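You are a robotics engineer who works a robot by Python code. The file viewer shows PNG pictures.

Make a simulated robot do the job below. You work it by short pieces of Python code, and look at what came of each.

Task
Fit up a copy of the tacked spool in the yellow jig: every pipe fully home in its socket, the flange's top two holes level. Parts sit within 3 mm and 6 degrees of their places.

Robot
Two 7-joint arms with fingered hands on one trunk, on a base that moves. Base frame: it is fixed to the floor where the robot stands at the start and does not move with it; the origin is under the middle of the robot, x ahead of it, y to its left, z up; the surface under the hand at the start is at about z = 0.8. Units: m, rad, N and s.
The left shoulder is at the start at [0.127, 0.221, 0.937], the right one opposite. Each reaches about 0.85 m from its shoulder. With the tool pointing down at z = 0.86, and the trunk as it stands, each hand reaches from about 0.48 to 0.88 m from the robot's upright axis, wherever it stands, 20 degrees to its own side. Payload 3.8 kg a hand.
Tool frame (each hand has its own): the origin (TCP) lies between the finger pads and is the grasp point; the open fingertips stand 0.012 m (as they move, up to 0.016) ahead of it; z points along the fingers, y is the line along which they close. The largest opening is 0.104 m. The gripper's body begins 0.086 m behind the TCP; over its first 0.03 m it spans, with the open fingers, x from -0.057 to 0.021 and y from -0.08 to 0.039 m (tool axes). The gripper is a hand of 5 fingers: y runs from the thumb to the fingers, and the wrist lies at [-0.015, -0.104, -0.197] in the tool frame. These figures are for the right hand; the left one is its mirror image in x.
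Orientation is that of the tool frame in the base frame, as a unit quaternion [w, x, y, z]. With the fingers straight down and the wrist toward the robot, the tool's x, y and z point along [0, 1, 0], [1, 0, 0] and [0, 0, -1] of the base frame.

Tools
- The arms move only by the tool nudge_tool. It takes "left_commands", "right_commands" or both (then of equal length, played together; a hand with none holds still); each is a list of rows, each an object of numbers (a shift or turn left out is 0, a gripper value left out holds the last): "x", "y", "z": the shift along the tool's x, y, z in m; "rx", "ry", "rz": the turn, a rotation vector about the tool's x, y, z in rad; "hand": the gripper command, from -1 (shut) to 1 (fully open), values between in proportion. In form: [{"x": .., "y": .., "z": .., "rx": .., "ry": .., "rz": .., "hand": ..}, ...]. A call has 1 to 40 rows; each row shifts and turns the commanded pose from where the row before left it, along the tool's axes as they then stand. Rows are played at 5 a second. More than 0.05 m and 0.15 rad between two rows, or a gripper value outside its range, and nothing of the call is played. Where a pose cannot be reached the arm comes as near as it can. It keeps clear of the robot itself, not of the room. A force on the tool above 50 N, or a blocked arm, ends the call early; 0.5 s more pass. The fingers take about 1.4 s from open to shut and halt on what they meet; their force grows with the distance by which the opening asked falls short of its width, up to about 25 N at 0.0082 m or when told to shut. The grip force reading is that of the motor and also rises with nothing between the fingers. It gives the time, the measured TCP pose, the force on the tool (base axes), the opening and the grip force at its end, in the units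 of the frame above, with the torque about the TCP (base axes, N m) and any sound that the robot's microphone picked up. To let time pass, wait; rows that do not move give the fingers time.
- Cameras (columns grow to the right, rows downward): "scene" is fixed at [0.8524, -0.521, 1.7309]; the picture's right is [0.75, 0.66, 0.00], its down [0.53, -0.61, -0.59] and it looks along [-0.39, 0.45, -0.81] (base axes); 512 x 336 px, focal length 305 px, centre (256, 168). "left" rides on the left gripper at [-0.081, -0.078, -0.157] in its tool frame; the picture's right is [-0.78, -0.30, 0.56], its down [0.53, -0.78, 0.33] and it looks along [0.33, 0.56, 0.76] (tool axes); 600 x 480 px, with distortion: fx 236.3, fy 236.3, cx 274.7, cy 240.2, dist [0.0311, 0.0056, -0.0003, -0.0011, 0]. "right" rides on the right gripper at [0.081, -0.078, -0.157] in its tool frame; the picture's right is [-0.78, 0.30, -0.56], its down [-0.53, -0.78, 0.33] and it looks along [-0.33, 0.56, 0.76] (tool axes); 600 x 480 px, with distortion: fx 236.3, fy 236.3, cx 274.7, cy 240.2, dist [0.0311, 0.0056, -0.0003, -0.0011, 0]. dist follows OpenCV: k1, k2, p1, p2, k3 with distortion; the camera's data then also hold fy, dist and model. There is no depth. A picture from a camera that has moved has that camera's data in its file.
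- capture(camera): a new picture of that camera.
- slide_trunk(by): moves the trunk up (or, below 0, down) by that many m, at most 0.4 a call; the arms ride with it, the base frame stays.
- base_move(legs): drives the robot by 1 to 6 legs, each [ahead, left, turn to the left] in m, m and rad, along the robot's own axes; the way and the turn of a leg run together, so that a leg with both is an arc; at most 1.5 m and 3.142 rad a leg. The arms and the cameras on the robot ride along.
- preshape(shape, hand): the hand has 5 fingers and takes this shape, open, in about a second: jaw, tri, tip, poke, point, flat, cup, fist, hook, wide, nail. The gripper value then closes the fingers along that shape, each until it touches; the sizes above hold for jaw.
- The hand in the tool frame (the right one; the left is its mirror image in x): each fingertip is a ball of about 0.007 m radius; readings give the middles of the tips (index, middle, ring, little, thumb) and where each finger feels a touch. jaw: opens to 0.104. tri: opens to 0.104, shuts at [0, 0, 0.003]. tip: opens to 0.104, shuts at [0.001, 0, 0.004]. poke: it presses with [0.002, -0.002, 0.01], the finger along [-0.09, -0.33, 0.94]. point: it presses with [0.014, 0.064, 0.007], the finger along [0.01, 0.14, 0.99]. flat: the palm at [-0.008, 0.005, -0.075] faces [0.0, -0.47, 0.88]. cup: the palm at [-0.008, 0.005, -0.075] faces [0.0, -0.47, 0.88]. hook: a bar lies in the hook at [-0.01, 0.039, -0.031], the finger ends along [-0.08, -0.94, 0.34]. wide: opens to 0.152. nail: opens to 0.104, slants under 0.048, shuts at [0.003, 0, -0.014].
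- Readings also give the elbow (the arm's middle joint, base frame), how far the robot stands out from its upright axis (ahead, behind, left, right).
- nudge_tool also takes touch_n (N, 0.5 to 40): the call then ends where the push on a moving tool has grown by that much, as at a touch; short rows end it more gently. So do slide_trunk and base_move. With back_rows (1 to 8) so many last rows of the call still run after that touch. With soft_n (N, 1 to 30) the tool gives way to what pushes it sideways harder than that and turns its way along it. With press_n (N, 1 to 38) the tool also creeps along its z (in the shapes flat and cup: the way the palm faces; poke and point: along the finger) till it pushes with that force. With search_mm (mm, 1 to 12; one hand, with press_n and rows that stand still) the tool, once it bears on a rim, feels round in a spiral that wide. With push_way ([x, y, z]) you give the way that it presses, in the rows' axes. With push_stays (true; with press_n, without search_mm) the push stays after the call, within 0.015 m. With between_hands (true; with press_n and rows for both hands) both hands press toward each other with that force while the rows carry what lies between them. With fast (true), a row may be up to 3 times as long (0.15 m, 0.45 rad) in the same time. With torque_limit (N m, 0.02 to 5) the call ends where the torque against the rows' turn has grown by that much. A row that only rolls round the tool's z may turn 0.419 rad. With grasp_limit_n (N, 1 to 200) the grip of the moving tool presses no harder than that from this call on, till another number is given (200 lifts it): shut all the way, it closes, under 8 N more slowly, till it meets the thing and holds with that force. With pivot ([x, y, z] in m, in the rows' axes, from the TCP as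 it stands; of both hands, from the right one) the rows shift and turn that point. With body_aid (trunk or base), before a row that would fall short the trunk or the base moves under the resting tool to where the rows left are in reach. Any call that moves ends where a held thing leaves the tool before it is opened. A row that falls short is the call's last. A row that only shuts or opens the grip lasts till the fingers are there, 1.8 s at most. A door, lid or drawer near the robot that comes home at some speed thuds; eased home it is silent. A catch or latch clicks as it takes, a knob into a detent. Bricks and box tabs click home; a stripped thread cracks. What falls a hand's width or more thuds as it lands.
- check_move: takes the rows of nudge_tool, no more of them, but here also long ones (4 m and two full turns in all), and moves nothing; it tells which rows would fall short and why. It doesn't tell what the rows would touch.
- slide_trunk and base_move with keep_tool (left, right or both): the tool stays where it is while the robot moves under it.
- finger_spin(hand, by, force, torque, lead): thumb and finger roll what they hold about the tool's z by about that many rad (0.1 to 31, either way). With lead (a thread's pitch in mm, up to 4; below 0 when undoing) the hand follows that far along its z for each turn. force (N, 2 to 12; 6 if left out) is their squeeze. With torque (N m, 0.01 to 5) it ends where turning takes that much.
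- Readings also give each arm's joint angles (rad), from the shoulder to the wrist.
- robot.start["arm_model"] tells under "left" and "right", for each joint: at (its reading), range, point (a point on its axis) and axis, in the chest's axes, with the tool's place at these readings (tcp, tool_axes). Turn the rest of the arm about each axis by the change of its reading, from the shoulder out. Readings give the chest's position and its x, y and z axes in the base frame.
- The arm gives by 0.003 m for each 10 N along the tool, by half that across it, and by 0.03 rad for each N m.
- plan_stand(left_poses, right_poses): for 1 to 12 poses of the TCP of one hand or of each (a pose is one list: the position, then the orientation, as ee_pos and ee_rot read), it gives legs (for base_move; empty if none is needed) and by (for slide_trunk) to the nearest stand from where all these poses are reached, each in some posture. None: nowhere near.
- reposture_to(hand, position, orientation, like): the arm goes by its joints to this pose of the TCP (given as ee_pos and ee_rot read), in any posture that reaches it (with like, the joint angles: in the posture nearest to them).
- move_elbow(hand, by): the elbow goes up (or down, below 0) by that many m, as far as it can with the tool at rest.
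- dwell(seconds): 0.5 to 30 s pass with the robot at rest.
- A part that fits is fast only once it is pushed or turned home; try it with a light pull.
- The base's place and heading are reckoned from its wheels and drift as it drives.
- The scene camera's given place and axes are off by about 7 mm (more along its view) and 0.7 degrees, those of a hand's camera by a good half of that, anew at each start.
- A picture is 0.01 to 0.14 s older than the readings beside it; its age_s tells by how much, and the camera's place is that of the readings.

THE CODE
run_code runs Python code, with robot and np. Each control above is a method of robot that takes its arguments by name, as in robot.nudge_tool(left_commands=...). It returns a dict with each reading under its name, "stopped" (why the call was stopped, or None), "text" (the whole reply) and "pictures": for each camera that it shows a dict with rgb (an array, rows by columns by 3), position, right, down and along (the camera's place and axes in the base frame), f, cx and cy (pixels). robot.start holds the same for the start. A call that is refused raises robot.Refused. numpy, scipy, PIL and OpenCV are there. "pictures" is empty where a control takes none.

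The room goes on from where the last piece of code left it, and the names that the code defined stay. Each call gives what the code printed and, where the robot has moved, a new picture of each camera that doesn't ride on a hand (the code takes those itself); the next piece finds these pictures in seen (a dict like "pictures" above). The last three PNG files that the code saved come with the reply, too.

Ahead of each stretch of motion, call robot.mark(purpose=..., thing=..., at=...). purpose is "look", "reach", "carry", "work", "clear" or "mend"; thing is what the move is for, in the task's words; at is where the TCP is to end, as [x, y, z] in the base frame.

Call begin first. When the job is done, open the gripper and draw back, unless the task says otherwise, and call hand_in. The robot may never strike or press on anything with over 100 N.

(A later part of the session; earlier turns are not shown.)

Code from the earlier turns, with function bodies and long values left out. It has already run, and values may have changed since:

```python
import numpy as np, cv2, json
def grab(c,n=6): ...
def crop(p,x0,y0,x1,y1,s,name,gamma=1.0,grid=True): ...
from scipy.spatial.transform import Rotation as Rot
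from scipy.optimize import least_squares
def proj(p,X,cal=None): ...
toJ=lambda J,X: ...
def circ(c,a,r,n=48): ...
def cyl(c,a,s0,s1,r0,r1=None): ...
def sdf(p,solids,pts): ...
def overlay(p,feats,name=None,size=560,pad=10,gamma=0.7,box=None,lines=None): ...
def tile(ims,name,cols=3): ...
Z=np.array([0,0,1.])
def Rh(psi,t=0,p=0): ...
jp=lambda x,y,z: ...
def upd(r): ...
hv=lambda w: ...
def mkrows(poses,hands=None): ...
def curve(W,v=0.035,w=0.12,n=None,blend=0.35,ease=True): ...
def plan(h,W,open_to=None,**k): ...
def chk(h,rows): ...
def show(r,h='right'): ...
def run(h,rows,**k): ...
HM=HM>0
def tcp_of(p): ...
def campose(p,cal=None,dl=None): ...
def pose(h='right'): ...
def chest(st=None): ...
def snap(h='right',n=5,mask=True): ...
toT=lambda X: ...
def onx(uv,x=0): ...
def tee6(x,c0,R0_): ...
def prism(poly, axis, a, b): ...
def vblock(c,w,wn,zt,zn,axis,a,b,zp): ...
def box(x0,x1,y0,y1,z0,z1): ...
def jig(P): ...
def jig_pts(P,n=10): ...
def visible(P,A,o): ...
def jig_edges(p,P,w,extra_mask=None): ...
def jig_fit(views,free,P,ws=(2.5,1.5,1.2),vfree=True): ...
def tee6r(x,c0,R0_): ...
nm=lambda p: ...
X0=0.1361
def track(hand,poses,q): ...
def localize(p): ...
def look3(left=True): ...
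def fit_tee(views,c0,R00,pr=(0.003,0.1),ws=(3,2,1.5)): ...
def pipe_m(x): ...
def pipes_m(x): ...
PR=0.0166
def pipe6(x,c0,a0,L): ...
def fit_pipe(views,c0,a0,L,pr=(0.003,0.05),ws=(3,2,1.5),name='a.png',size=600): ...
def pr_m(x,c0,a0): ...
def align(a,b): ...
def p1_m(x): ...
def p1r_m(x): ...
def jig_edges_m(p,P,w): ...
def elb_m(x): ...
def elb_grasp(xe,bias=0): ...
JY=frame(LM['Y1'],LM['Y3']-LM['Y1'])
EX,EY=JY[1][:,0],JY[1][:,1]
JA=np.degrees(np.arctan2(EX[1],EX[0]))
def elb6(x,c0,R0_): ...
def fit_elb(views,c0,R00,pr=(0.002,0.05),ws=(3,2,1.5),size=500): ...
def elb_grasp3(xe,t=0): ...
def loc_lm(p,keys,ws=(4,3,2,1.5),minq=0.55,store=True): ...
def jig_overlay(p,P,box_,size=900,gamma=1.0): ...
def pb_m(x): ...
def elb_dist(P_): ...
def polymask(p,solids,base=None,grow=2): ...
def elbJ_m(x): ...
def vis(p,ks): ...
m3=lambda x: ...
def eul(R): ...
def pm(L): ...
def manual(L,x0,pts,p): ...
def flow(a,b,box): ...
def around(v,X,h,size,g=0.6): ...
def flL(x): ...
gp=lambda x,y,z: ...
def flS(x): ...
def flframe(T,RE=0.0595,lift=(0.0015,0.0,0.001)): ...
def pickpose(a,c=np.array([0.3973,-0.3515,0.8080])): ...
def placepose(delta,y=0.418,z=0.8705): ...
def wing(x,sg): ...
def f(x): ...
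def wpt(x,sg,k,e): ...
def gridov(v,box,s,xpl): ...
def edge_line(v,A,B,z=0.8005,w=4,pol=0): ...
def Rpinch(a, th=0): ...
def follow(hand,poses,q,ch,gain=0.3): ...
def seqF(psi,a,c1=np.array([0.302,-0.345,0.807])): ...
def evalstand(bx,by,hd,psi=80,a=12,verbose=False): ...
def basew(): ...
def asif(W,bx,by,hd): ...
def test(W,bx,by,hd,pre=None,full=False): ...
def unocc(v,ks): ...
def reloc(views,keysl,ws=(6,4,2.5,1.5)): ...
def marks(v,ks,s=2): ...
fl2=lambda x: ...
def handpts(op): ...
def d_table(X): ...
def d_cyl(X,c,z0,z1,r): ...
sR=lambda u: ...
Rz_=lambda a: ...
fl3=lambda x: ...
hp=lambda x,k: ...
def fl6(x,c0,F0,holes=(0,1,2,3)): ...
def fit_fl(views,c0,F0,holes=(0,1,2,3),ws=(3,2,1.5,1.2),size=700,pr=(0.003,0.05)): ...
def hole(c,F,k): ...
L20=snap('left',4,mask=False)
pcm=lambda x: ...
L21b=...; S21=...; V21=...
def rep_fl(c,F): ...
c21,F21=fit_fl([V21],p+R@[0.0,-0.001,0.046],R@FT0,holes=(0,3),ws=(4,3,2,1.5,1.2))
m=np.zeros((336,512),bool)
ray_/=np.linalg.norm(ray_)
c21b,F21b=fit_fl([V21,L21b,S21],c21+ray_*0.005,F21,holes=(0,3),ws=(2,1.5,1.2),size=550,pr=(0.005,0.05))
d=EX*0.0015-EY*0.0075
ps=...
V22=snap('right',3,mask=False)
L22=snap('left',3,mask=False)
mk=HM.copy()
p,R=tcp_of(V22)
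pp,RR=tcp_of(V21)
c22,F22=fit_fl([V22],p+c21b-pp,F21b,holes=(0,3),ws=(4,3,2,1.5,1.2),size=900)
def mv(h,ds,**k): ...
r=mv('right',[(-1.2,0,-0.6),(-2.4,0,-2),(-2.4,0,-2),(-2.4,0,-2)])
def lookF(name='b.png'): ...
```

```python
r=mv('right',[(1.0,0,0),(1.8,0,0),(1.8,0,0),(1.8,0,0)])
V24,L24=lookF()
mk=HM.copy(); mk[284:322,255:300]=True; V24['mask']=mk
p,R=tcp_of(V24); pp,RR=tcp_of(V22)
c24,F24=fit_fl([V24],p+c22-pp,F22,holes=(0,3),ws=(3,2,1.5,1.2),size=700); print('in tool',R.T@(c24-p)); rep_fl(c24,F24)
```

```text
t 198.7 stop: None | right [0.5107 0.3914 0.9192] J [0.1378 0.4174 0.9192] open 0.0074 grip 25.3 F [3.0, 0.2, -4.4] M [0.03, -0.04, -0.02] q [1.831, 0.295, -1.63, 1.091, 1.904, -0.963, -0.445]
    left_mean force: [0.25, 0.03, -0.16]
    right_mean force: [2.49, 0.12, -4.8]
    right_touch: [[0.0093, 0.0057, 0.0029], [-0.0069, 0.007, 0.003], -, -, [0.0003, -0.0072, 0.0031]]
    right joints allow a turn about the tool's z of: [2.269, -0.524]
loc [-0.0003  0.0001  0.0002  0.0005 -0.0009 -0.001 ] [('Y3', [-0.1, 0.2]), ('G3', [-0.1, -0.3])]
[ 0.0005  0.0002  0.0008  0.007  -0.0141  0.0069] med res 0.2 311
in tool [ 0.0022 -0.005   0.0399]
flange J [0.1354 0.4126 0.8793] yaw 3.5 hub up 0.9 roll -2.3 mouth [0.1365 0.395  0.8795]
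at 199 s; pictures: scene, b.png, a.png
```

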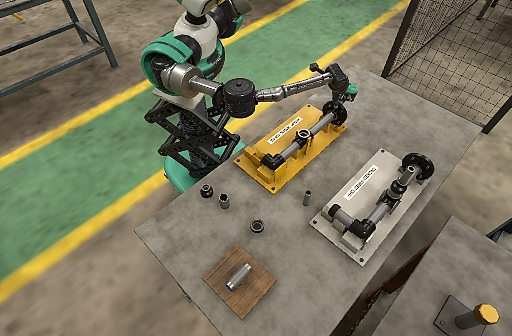

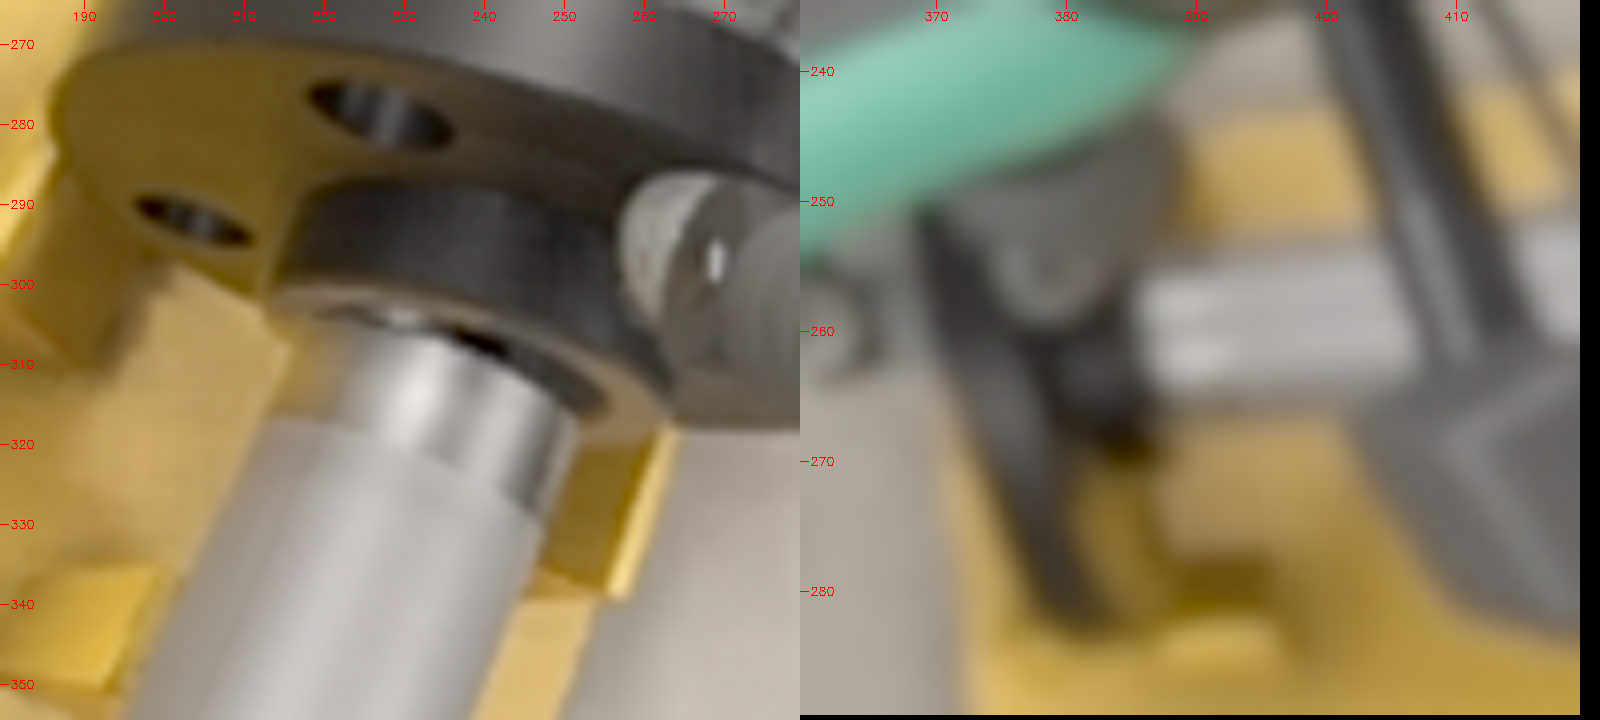

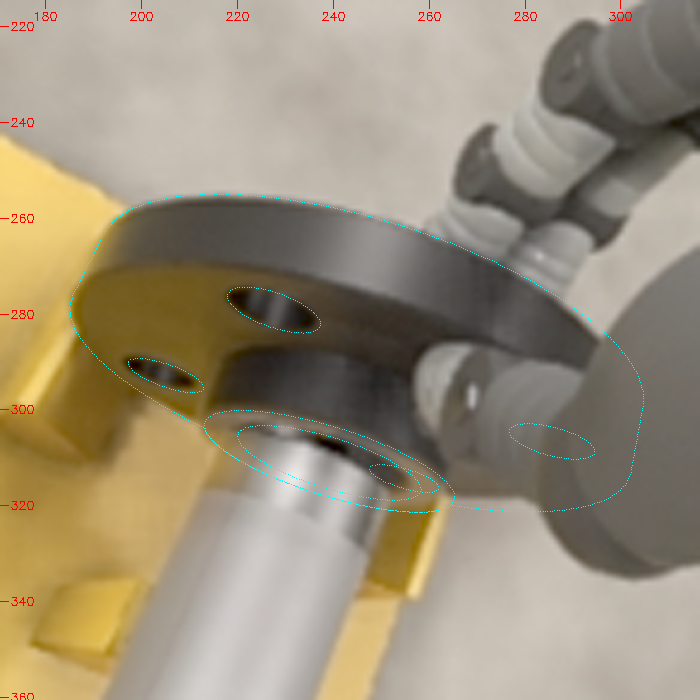

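```python
V24=snap('right',10,mask=False); L24=snap('left',10,mask=False); S24=grab('scene',10)
loc_lm(V24,['Y3','G3'],store=False); loc_lm(L24,['Y3','G3'],store=False)
crop(V24,175,245,305,345,9,'a.png',0.55)
tile([crop(S24,310,92,360,142,14,None,0.6),crop(L24,360,238,410,288,14,None,0.6)],'b.png')
```

```text
loc [-0.0003  0.0001  0.0002  0.0005 -0.0009 -0.001 ] [('Y3', [-0.1, 0.2]), ('G3', [-0.1, -0.3])]
loc [-0.0001 -0.0001 -0.      0.0002 -0.0004 -0.0004] [('Y3', [0.1, 0.1]), ('G3', [-0.2, -0.2])]
at 199 s; pictures: a.png, b.png
```

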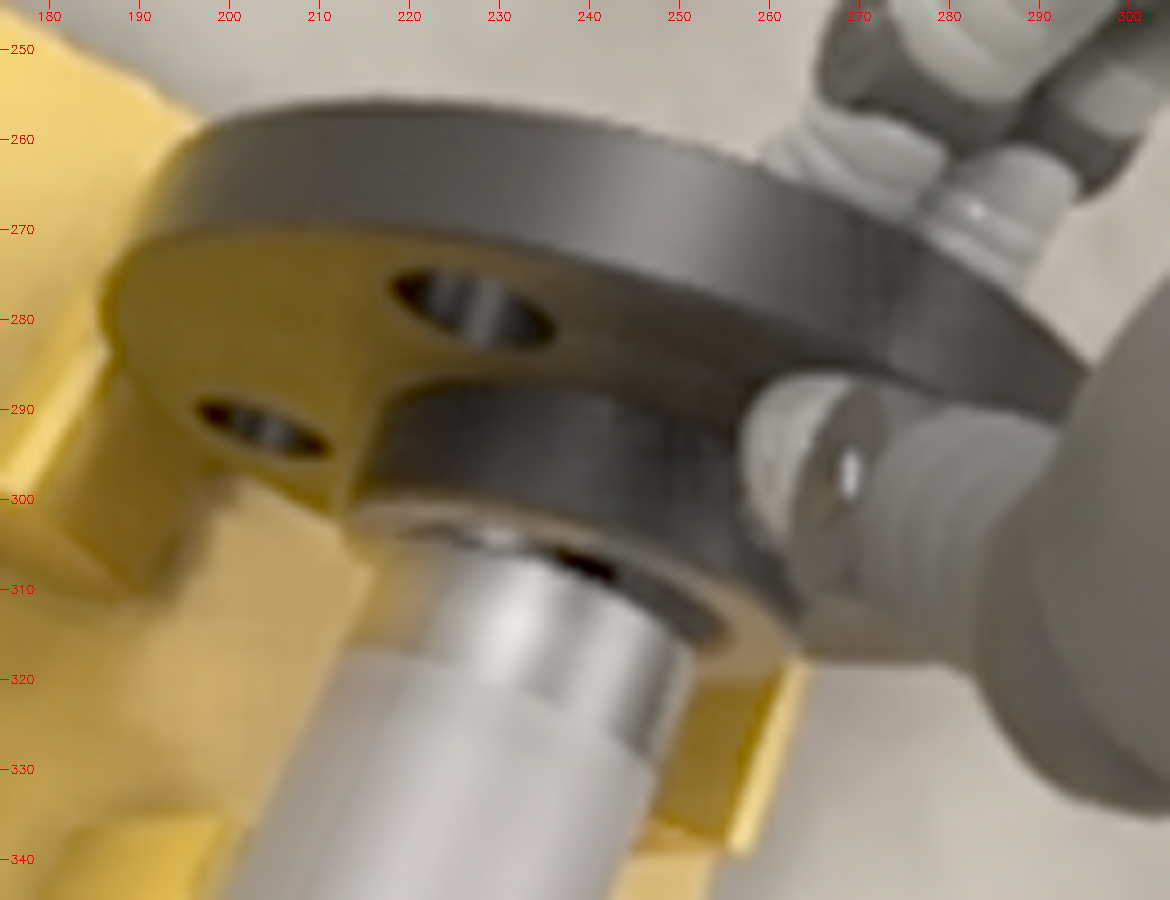

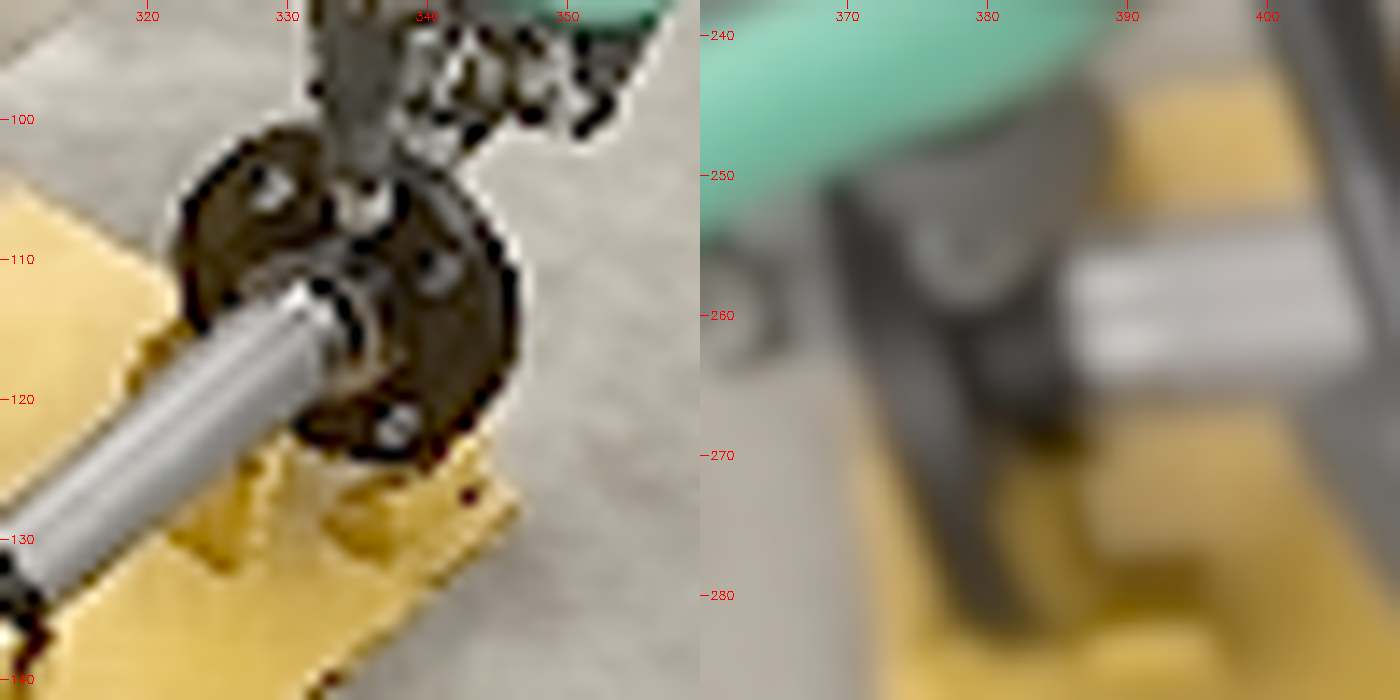

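```python
def dcirc(v,c,n,r,pts):
    q=proj(v,circ(c,n,r,720)); cen=proj(v,c); pts=np.array(pts,float); out=[]
    for a in pts:
        i=np.argmin(np.linalg.norm(q-a,axis=1)); t=q[(i+1)%720]-q[i-1]; nn=np.array([-t[1],t[0]])/np.linalg.norm(t); nn*=np.sign(nn@(q[i]-cen)); out.append((a-q[i])@nn)
    return np.array(out)
PT=dict(back=[(198,258.5),(215,255.3),(235,257),(260,263.5),(280,273),(295,284)],front=[(186.5,278),(190,273),(200,270.3),(215,269.5),(235,272),(255,279),(270,284.5),(190,287),(200,296.5),(210,301.8),(266,318.2),(279,318.5)],hub=[(212.5,302.5),(222,299),(235,301),(250,307),(260,313),(263,317),(256,320.3)],bore=[(218.5,304.3),(228,302.6),(240,305.5),(250,310),(256,315),(253,317)])
def res(x,fix=None):
    F=Rot.from_rotvec(x[3:6]).as_matrix()@F24; c=c24+x[:3]; n=F[:,2]; t=x[7]/2
    r=[dcirc(V24,c-n*t,n,0.054,PT['back']),dcirc(V24,c+n*t,n,0.054,PT['front']),dcirc(V24,c+n*x[8],n,0.024,PT['hub']),dcirc(V24,c+n*x[8],n,x[6],PT['bore']),proj(V24,hole(c,F,3))-[227.2,278.8],proj(V24,hole(c,F,0))-[203.8,292.2],[(x[7]-0.013)/0.001,(x[8]-0.0177)/0.001]]
    if fix is not None: r.append([(c[2]-fix)/0.0001])
    return np.concatenate(r)
for fix in (None,0.871,0.874):
    s=least_squares(res,np.r_[np.zeros(6),0.0175,0.013,0.0177],x_scale=1e-3,args=(fix,)); F=Rot.from_rotvec(s.x[3:6]).as_matrix()@F24; c=c24+s.x[:3]; rep_fl(c,F); print('  ',s.x[6:],'rms',np.std(s.fun).round(2),'in tool',tcp_of(V24)[1].T@(c-tcp_of(V24)[0]))
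    if fix==0.871: cS,FS=c,F
for z in (0.870,0.872):
    f=lambda x:np.r_[dcirc(V24,jp(x[0],x[1],z),EY,PR,[(226,305),(232,305.7),(240,308.5),(247,313),(251.5,318)]),sdf(V24,[cyl(jp(x[0],x[1],z),EY,-0.1,0,PR)],np.array([(213,315),(198,345),(249.5,324),(242,345)],float))]
    s=least_squares(f,[X0,0.393],x_scale=1e-3); print('pipe',z,s.x,np.round(s.fun,1))
m=fl6(np.zeros(6),cS,FS)+pcm([s.x[0],s.x[1],0.872,0])
tile([overlay(S24,m,size=700,box=(310,92,360,142)),overlay(L24,m,size=700,box=(360,238,410,288))],'b.png')
```

```text
flange J [0.1372 0.4166 0.8692] yaw 4.0 hub up 1.7 roll -1.2 mouth [0.1384 0.399  0.8697]
   [0.0177 0.0131 0.0186] rms 0.42 in tool [ 0.0004 -0.001   0.05  ]
flange J [0.1367 0.4159 0.871 ] yaw 4.0 hub up 1.4 roll -1.2 mouth [0.1379 0.3984 0.8714]
   [0.0176 0.0129 0.0184] rms 0.43 in tool [ 0.0009 -0.0017  0.0482]
flange J [0.1359 0.4148 0.874 ] yaw 4.1 hub up 1.0 roll -1.3 mouth [0.1371 0.3973 0.8743]
   [0.0174 0.0127 0.0181] rms 0.53 in tool [ 0.0018 -0.0027  0.0452]
pipe 0.87 [0.1363 0.3951] [-0.6  0.2  0.5 -0.  -0.  -0.2  0.6  0.   0.2]
pipe 0.872 [0.1355 0.3945] [-0.6  0.2  0.5 -0.  -0.2 -0.4  0.3 -0.1  0.1]
at 199 s; pictures: b.png
```

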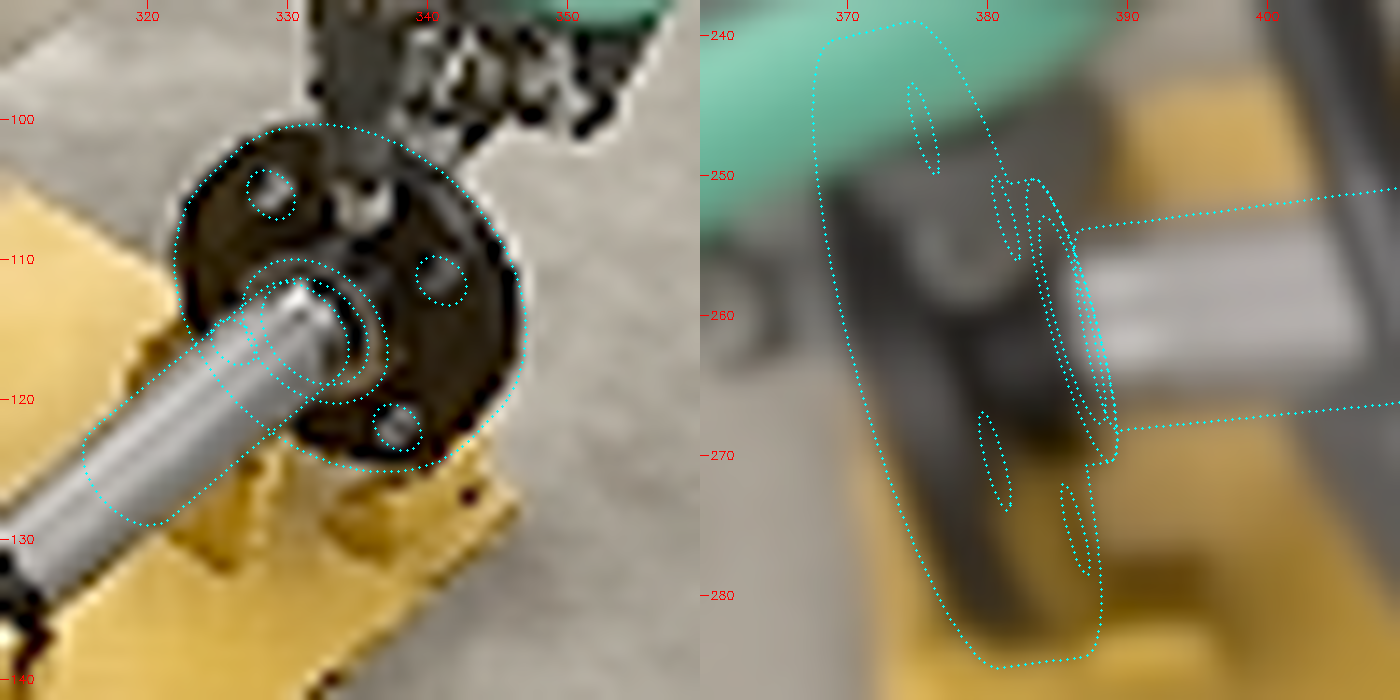

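```python
p,R=pose(); print('hub dir',FS[:,2]@JY[1])
R1=Rz_(-4.0)@R; print((Rz_(-4.0)@FS[:,2])@JY[1])
robot.mark(purpose='work',thing='flange onto the long pipe',at=list(map(float,p-EY*0.017)))
up=Z*0.0015+EX*0.0006
ps=[(p,R),(p+up*0.7,Rz_(-2)@R),(p+up,R1),(p+up-EY*0.001,R1),(p+up-EY*0.003,R1),(p+up-EY*0.005,R1),(p+up-EY*0.007,R1),(p+up-EY*0.008,R1)]
r=run('right',mkrows(ps))
V25,L25=lookF()
```

```text
hub dir [ 0.0704 -0.9972  0.0252]
[ 0.0007 -0.9997  0.0252]
t 200.3 stop: None | right [0.5089 0.3836 0.9186] J [0.1366 0.4095 0.9186] open 0.0072 grip 25.0 F [2.0, 1.4, -6.9] M [0.14, 0.0, 0.05] q [1.847, 0.34, -1.653, 1.168, 1.862, -0.93, -0.33]
    right_touch: [[0.0087, 0.0059, 0.004], [-0.0082, 0.0076, 0.0037], -, -, [0.0006, -0.0077, 0.0027]]
    right joints allow a turn about the tool's z of: [2.269, -0.698]
loc [-0.      0.0003  0.0001 -0.0001 -0.0001 -0.0006] [('Y3', [-0.0, 0.2]), ('G3', [-0.0, -0.1])]
at 200 s; pictures: scene, b.png
```

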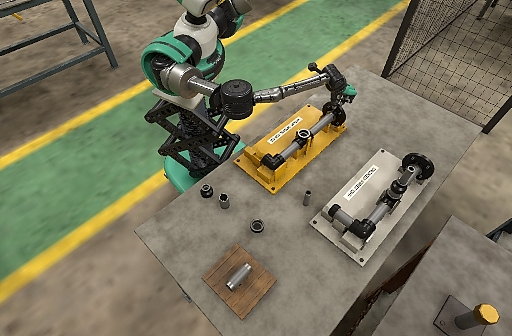

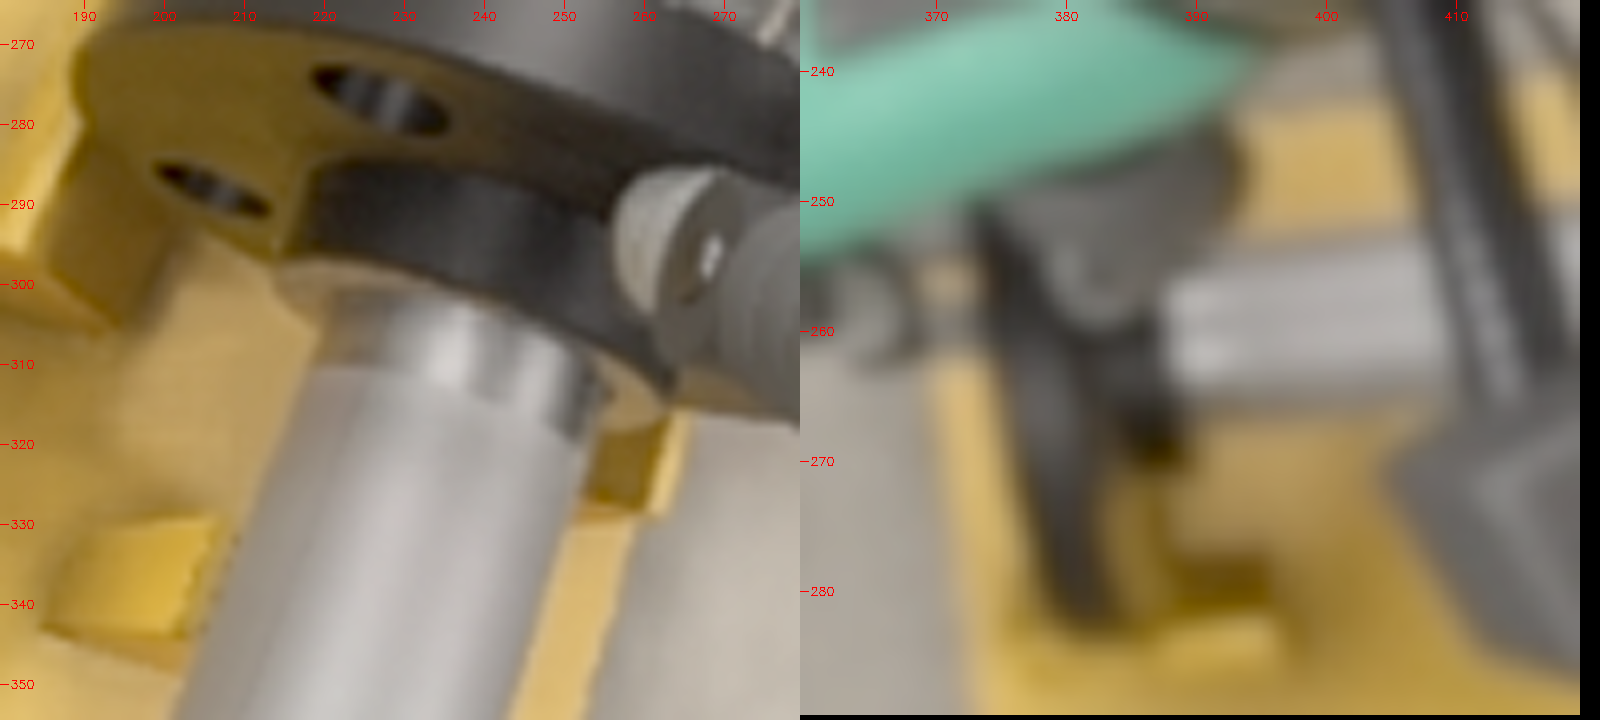

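```python
r=mv('right',[(1.2,0,0.6),(2.0,-0.5,1.0),(2.0,-1.5,1.0),(2.0,-2.5,1.0),(2.0,-2.5,1.0),(2.0,-2.5,1.0)])
V26,L26=lookF()
```

```text
t 201.6 stop: None | right [0.5112 0.3802 0.9187] J [0.139  0.4063 0.9187] open 0.0072 grip 24.8 F [-1.1, 0.2, -9.1] M [0.09, -0.04, 0.01] q [1.845, 0.346, -1.649, 1.166, 1.864, -0.935, -0.337]
    left_mean force: [-0.03, 0.26, 0.37]
    right_mean force: [-0.96, 0.78, -8.71]
    right_touch: [[0.0087, 0.006, 0.0036], [-0.0081, 0.0064, 0.0043], -, -, [0.0003, -0.007, 0.0023]]
    right joints allow a turn about the tool's z of: [2.269, -0.698]
loc [-0.0001  0.     -0.      0.0004 -0.0003 -0.0008] [('Y3', [-0.1, 0.1]), ('G3', [0.1, -0.2])]
at 202 s; pictures: scene, b.png
```

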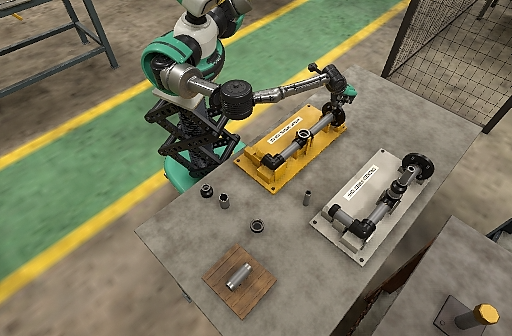

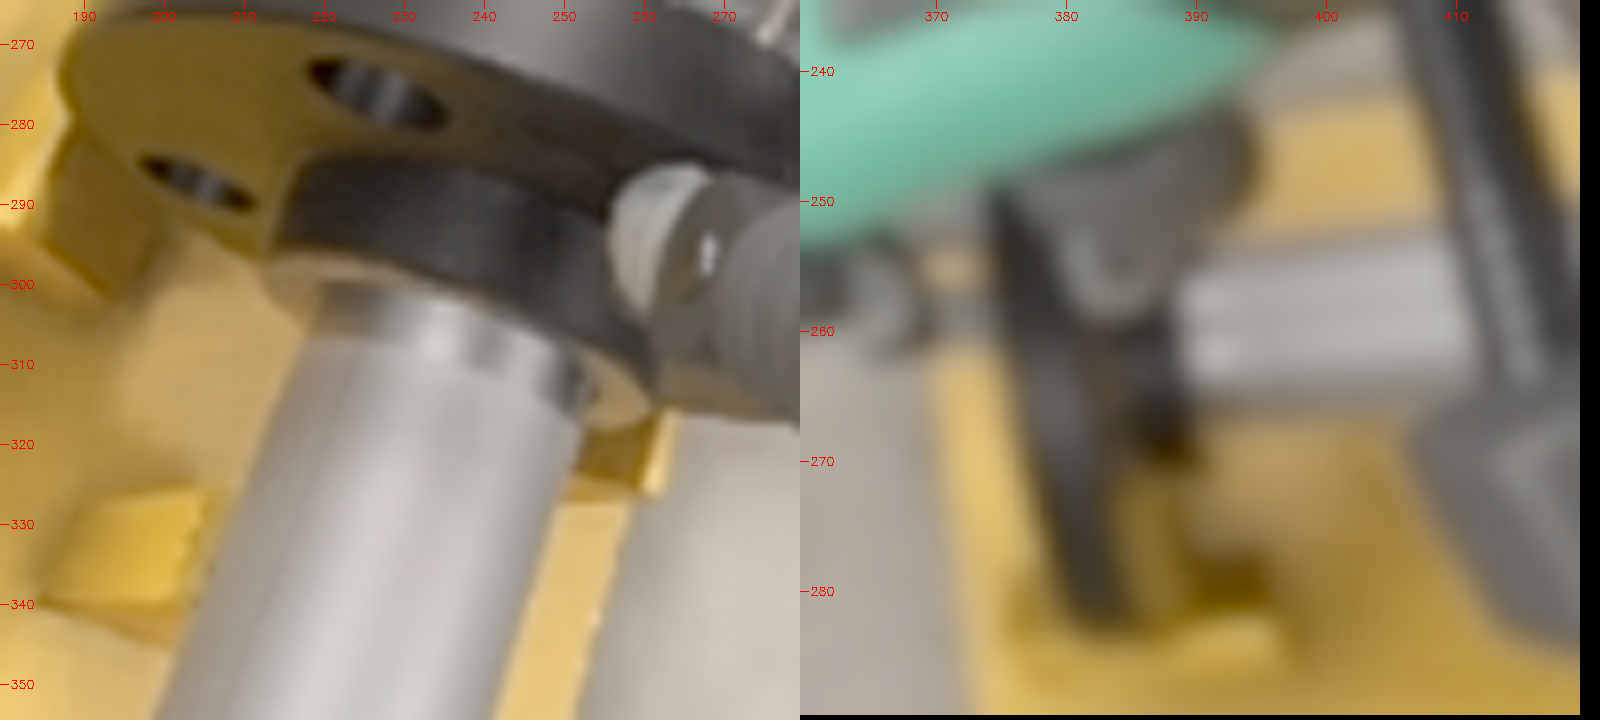

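```python
r=mv('right',[(-0.3,-1.5,0),(-0.6,-3.5,0),(-0.6,-5.5,0),(-0.6,-7.5,0),(-0.6,-9,0),(-0.6,-10,0),(-0.6,-10,0),(-0.6,-10,0)],touch_n=4.5)
V27,L27=lookF()
```

```text
t 203.8 stop: stopped in row 8 (right hand): the force on the tool changed by as much as was asked; the commanded pose now lies on the row's line, as far along as the tool got | right [0.509  0.3716 0.9196] J [0.1375 0.3975 0.9196] open 0.0082 grip 25.1 F [-0.3, 4.3, -8.5] M [0.1, 0.0, 0.12] q [1.848, 0.382, -1.648, 1.215, 1.854, -0.932, -0.325]
    left_mean force: [-0.42, -0.53, -0.28]
    right_mean force: [0.92, 4.07, -9.36]
    right_touch: [[0.0092, 0.0071, 0.0047], [-0.01, 0.0068, 0.0053], -, -, [0.0008, -0.0071, 0.0021]]
    right joints allow a turn about the tool's z of: [2.269, -0.698]
    stopped in row 8 (right hand): the force on the tool changed by as much as was asked; the commanded pose now lies on the row's line, as far along as the tool got
loc [-0.0004 -0.0003  0.0001  0.0008 -0.001   0.0001] [('Y3', [-0.1, -0.0]), ('G3', [-0.1, -0.1])]
at 204 s; pictures: scene, b.png
```

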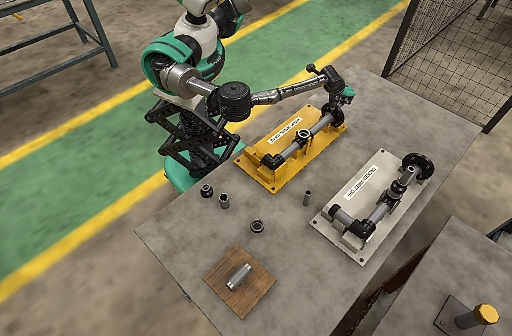

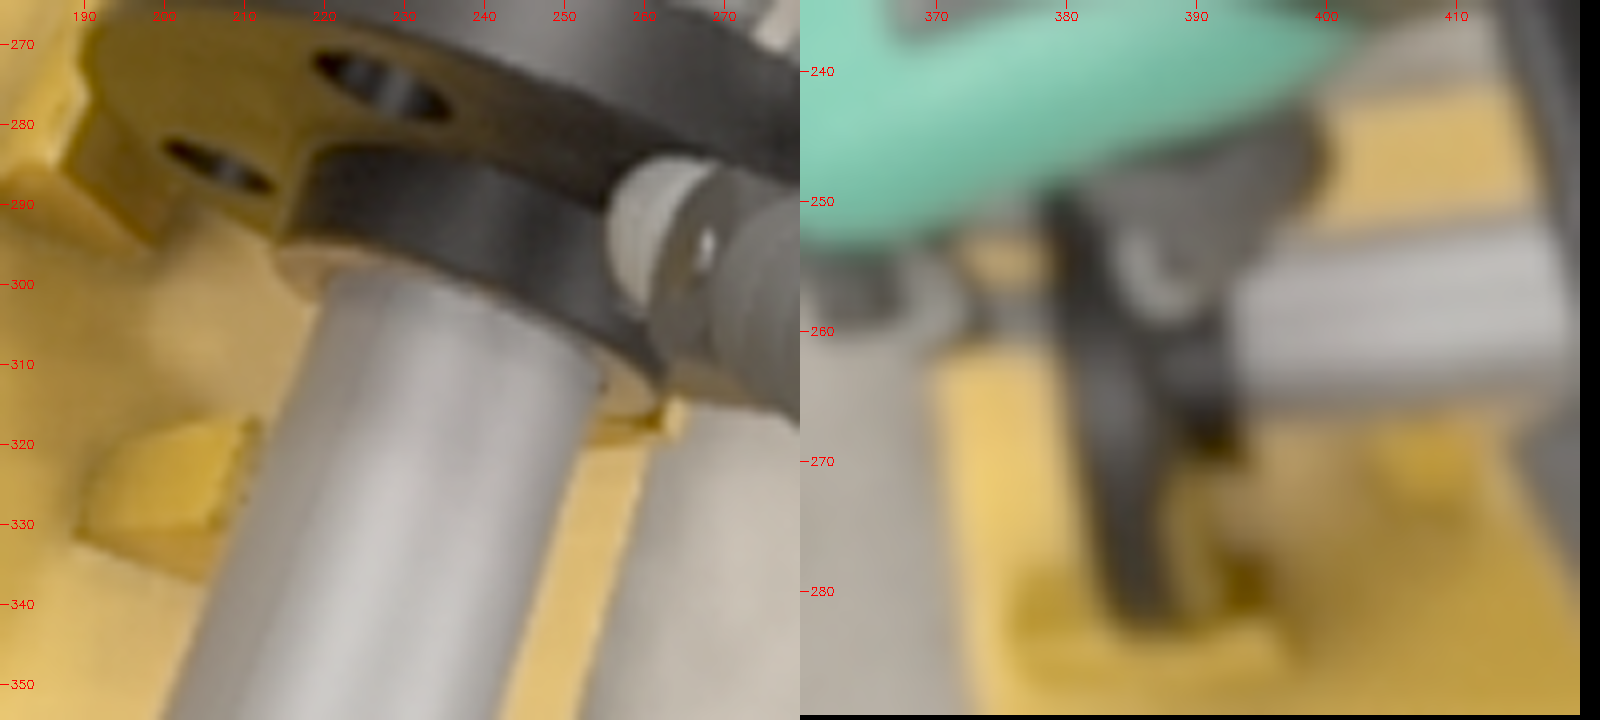

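```python
def flE(x,c0,F0):
    F=Rot.from_rotvec(x[3:6]).as_matrix()@F0; c=c0+x[:3]; n=F[:,2]
    return [([cyl(c,n,-0.0065,0.0065,0.054)],1),([circ(c+n*0.0182,n,0.024)],-1)]+[([circ(hole(c,F,k),n,0.0078)],1) for k in (0,3)]
V27=snap('right',8,mask=False); loc_lm(V27,['Y3','G3'],store=False)
crop(V27,180,240,310,330,9,'a.png',0.55)
```

```text
loc [-0.0004 -0.0003  0.      0.0008 -0.0011  0.    ] [('Y3', [-0.1, -0.0]), ('G3', [-0.1, -0.1])]
at 204 s; pictures: a.png
```

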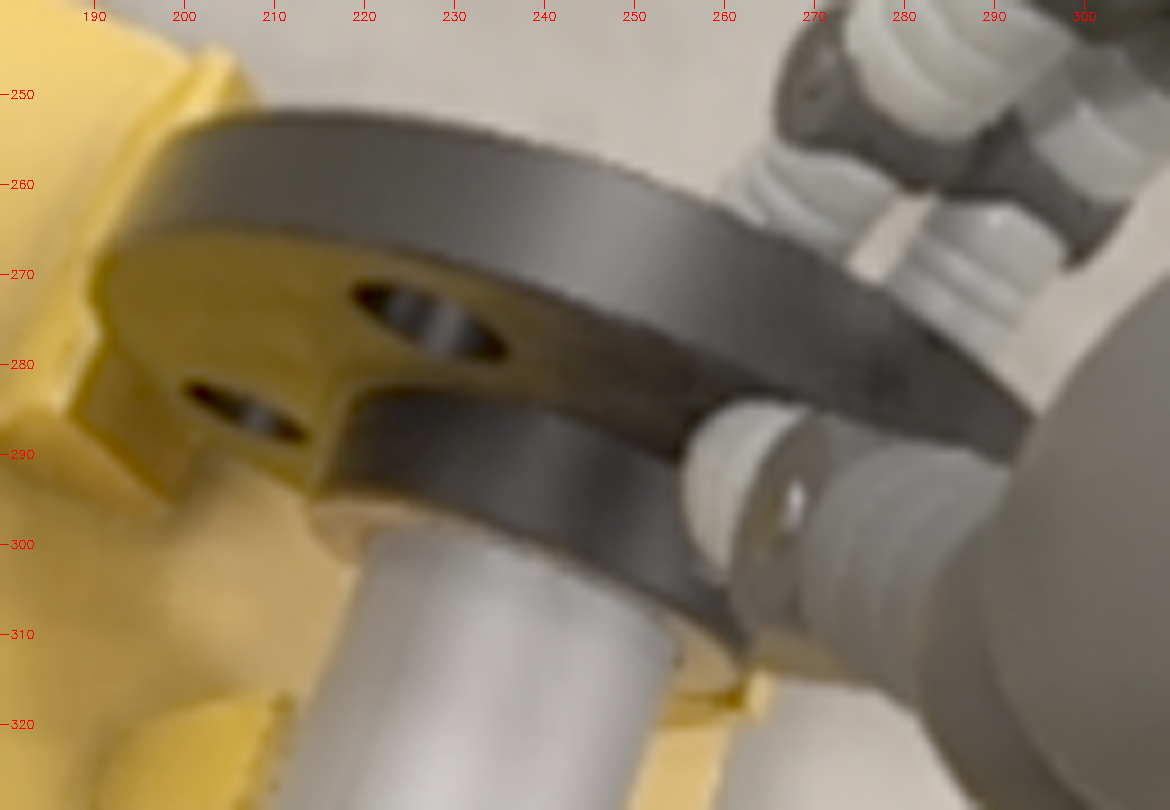

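```python
def manfl(v,PT,H,c0,F0,zfix=0.871):
    def res(x):
        F=Rot.from_rotvec(x[3:6]).as_matrix()@F0; c=c0+x[:3]; n=F[:,2]; t=0.0065
        r=[dcirc(v,c-n*t,n,0.054,PT['back']),dcirc(v,c+n*t,n,0.054,PT['front']),dcirc(v,c+n*0.0183,n,0.024,PT['hub'])]+[proj(v,hole(c,F,k))-np.array(uv) for k,uv in H]+[[(c[2]-zfix)/0.0005]]
        return np.concatenate(r)
    s=least_squares(res,np.zeros(6),x_scale=1e-3); F=Rot.from_rotvec(s.x[3:6]).as_matrix()@F0; c=c0+s.x[:3]; rep_fl(c,F); print('  rms',np.std(s.fun).round(2)); return c,F
c27,F27=manfl(V27,dict(back=[(201,253.5),(215,251.3),(235,254),(258,262),(280,274),(294,285)],front=[(190,271),(194,266),(207,264.5),(225,267),(245,275),(265,282.5),(193,281),(205,290.5),(213,294.5),(266,314.3),(277,315.8)],hub=[(213.8,297),(220,294.5),(232,296.5),(245,302),(257,309),(262,314),(255,316),(218,301.8)]),[(3,(227.2,275)),(0,(206.8,285.2))],cS-EY*0.017,FS)
```

```text
flange J [0.1373 0.4013 0.8709] yaw -2.3 hub up -2.9 roll -1.6 mouth [0.1366 0.3838 0.87  ]
  rms 0.48
at 204 s; pictures: none, as the robot has not moved
```

```python
p,R=pose()
ps=[(p,R),(p+EY*0.0008-Z*0.0012,R),(p+EY*0.001-Z*0.002,R)]
r=run('right',mkrows(ps)+[dict(hand=hv(0.04))])
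p,R=pose()
rows=plan('right',[(p+Z*0.02-EY*0.002,Rh(JA+90,0,6))],open_to=0.075,v=0.008,n=3); r=run('right',rows)
r=upd(robot.preshape(shape='jaw',hand='right')); show(r); print(r['right_fingertips'])
V28=snap('right',6,mask=False); L28b=snap('left',4,mask=False); loc_lm(V28,['Y3','G3'],store=False)
crop(V28,165,240,295,340,9,'a.png',0.55); crop(L28b,360,232,430,290,10,'b.png',0.6)
```

```text
t 206.4 stop: None | right [0.51   0.3723 0.9158] J [0.1384 0.3983 0.9158] open 0.0404 grip 0.1 F [0.0, -0.5, 0.1] M [0.01, 0.0, 0.03] q [1.84, 0.377, -1.648, 1.204, 1.852, -0.93, -0.33]
    right joints allow a turn about the tool's z of: [2.269, -0.698]
t 207.4 stop: None | right [0.5096 0.3712 0.9374] J [0.1381 0.3972 0.9374] open 0.0735 grip 0.0 F [0.2, 0.2, -0.3] M [0.02, 0.0, 0.01] q [1.878, 0.288, -1.627, 1.073, 1.888, -1.094, -0.422]
    right joints allow a turn about the tool's z of: [2.269, -0.524]
t 208.3 stop: None | right [0.5097 0.3712 0.9373] J [0.1382 0.3972 0.9373] open 0.0985 grip 0.1 F [0.7, -0.4, -0.6] M [-0.02, 0.01, -0.02] q [1.878, 0.288, -1.628, 1.073, 1.888, -1.094, -0.422]
[[0.0063, 0.0572, 0.0031], [-0.0112, 0.059, 0.0035], [-0.027, 0.0515, 0.0019], [-0.0425, 0.0465, -0.0139], [-0.0002, -0.0588, 0.0016]]
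loc [ 0.0002 -0.0004  0.0004  0.0012  0.0002 -0.0003] [('Y3', [0.1, 0.0]), ('G3', [-0.0, -0.3])]
at 208 s; pictures: scene, a.png, b.png
```

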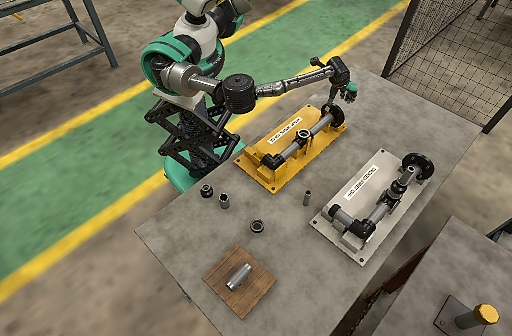

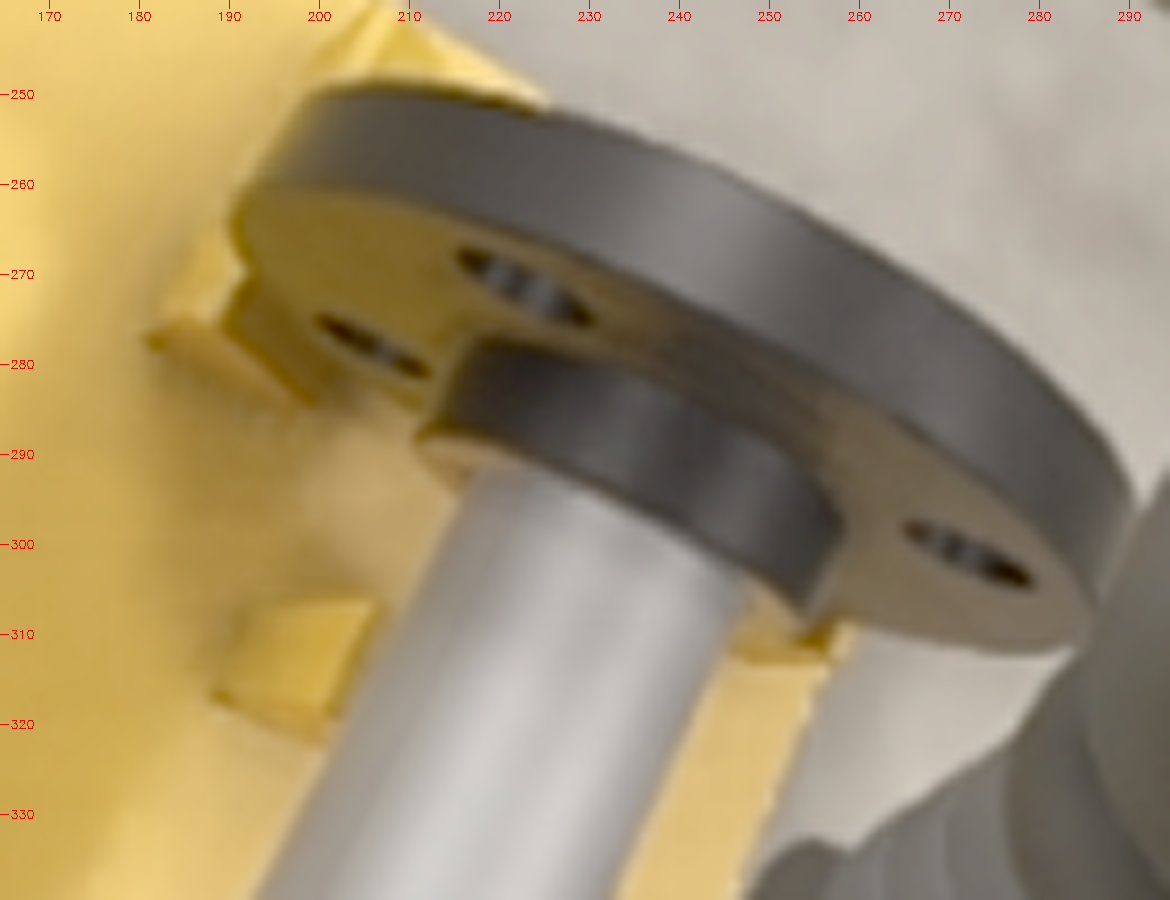

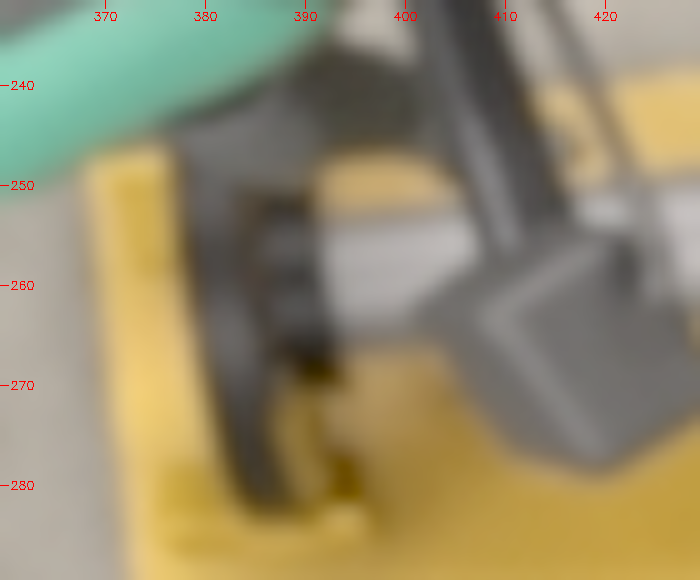

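```python
c28,F28=manfl(V28,dict(back=[(199,249.7),(208,248.3),(225,251.5),(250,261),(275,275.5),(288,289)],front=[(190,264),(194,260.5),(203,260.3),(220,264.5),(245,275),(265,286),(280,298),(286,307),(278,312.2),(262,309.7),(196,274),(206,282)],hub=[(211,288.3),(216,287.5),(228,292),(242,300),(251,305.5),(254,309.5),(214,293.5)]),[(3,(222.8,271.3)),(0,(206,277.8)),(2,(272,301.2))],c27,F27)
print(toJ(JY,tcp_of(V28)[0]))
```

```text
flange J [0.1366 0.4012 0.8709] yaw -1.2 hub up -1.2 roll -1.4 mouth [0.1363 0.3836 0.8706]
  rms 0.36
[0.1378 0.397  0.937 ]
at 208 s; pictures: none, as the robot has not moved
```

```python
RQ=Rh(JA+87.3,0,22); tp=np.array([-0.011,0.0478,0.0015])
tq=lambda y,z=0.867:jp(0.1365,y,z)-RQ@tp
p,R=pose()
W=[(tq(0.432,0.895),Rh(JA+88,0,19)),(tq(0.423),RQ)]
ps=curve([(p,R)]+W,v=0.012,w=0.08)
def jawpts(op):
    h=op/2+0.0075
    S=[(0.006,h,0.003,0.007),(-0.011,h,0.004,0.007),(-0.028,h,0,0.007),(-0.043,h-0.002,-0.018,0.007),(0,-h,0.002,0.0075),(0,-h*0.75-0.008,-0.016,0.011),(0,-h*0.4-0.02,-0.045,0.019),(0.081,-0.078,-0.157,0.028)]
    S+=[(x,h*0.9+0.01,-0.014,0.009) for x in (0.006,-0.011,-0.028)]+[(x,h*0.55+0.024,-0.036,0.01) for x in (0.008,-0.011,-0.028,-0.043)]
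    S+=[(x,y,z,0.008) for x in(-0.05,-0.02,0.014) for y,z in((0.03,-0.07),(0.005,-0.083),(-0.04,-0.09),(-0.072,-0.11))]
    return np.array(S)
def d_ycyl(X,y0,y1,r):
    J=toJ(JY,X); a=np.stack([np.maximum(np.hypot(J[:,0]-X0,J[:,2]-0.871)-r,0),np.maximum(np.maximum(y0-J[:,1],J[:,1]-y1),0)],-1); return np.linalg.norm(a,axis=-1)
for pp,RR in ps+[(tq(0.412),RQ)]:
    H=jawpts(0.08); X=pp+H[:,:3]@RR.T; print('%.3f %.3f'%((d_ycyl(X,0.3947,0.4077,0.054)-H[:,3]).min(),(d_ycyl(X,0.2,0.395,0.0166)-H[:,3]).min()),end=' | ')
rows=mkrows(ps,[hv(0.08)]*(len(ps)-1)); c=chk('right',rows)
if 'every row' in c['text']:
    robot.mark(purpose='work',thing='press the flange home',at=list(map(float,tq(0.411))))
    r=run('right',rows); T=np.array(r['right_fingertips']); p,R=pose(); print(np.round(toJ(JY,p+T@R.T),4))
```

```text
0.030 0.045 | 0.028 0.043 | 0.025 0.041 | 0.022 0.038 | 0.018 0.031 | 0.014 0.026 | 0.010 0.018 | 0.008 0.013 | 0.007 0.010 | -0.004 0.009 | CHECK 8 every row is in reach
right fingertips at the last pose, as now bent (base frame): [[0.496, 0.405, 0.862], [0.513, 0.404, 0.86], [0.528, 0.396, 0.865], [0.544, 0.396, 0.881], [0.489, 0.298, 0.906]]
t 210.4 stop: None | right [0.4942 0.3549 0.887 ] J [0.1238 0.3799 0.887 ] open 0.0813 grip 0.1 F [-0.2, -0.1, -0.1] M [-0.01, 0.02, -0.02] q [1.878, 0.134, -1.761, 0.941, 1.854, -1.246, -0.335]
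    right joints allow a turn about the tool's z of: [1.92, -0.349]
[[0.1197 0.4225 0.8666]
 [0.1373 0.4215 0.8655]
 [0.1537 0.4229 0.8694]
 [0.1678 0.4267 0.8814]
 [0.1215 0.335  0.9021]]
at 210 s; pictures: scene
```

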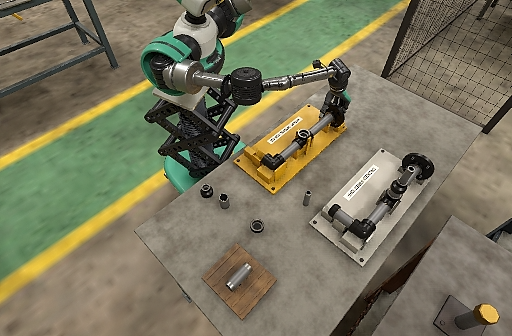

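```python
Va=snap('right',5,mask=False); La=snap('left',5,mask=False)
r=mv('right',[(0,-3,0),(0,-6,0),(0,-8,0),(0,-9.5,0),(0,-11,0),(0,-12.5,0),(0,-14,0),(0,-15.5,0)],touch_n=9)
Vb=snap('right',6,mask=False); Lb=snap('left',5,mask=False); loc_lm(Vb,['Y3','G3'],store=False)
print('tee px',flow(L20,La,(482,228,520,258)),flow(La,Lb,(482,228,520,258)),'label',flow(La,Lb,(425,306,560,328)))
tile([crop(Va,190,170,360,340,4.5,None,0.55),crop(Vb,190,170,360,340,4.5,None,0.55)],'a.png')
```

```text
t 212.8 stop: stopped in row 8 (right hand): the force on the tool changed by as much as was asked; the commanded pose now lies on the row's line, as far along as the tool got | right [0.4922 0.3461 0.8863] J [0.1223 0.371  0.8863] open 0.0796 grip 0.0 F [1.9, 9.4, -1.8] M [0.14, -0.01, 0.05] q [1.878, 0.19, -1.752, 1.014, 1.843, -1.232, -0.321]
    right_touch: [[0.0056, 0.0421, 0.0051], [-0.0116, 0.0431, 0.0061], [-0.0268, 0.0425, 0.0021], -, -]
    right joints allow a turn about the tool's z of: [2.094, -0.524]
    stopped in row 8 (right hand): the force on the tool changed by as much as was asked; the commanded pose now lies on the row's line, as far along as the tool got
loc [ 0.0009 -0.0001  0.0002 -0.      0.0012  0.0003] [('Y3', [0.2, -0.0])]
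tee px [ 1.1514 -0.1724] [ 0.6062 -0.0057] label [0.5482 0.1159]
at 213 s; pictures: scene, a.png
```

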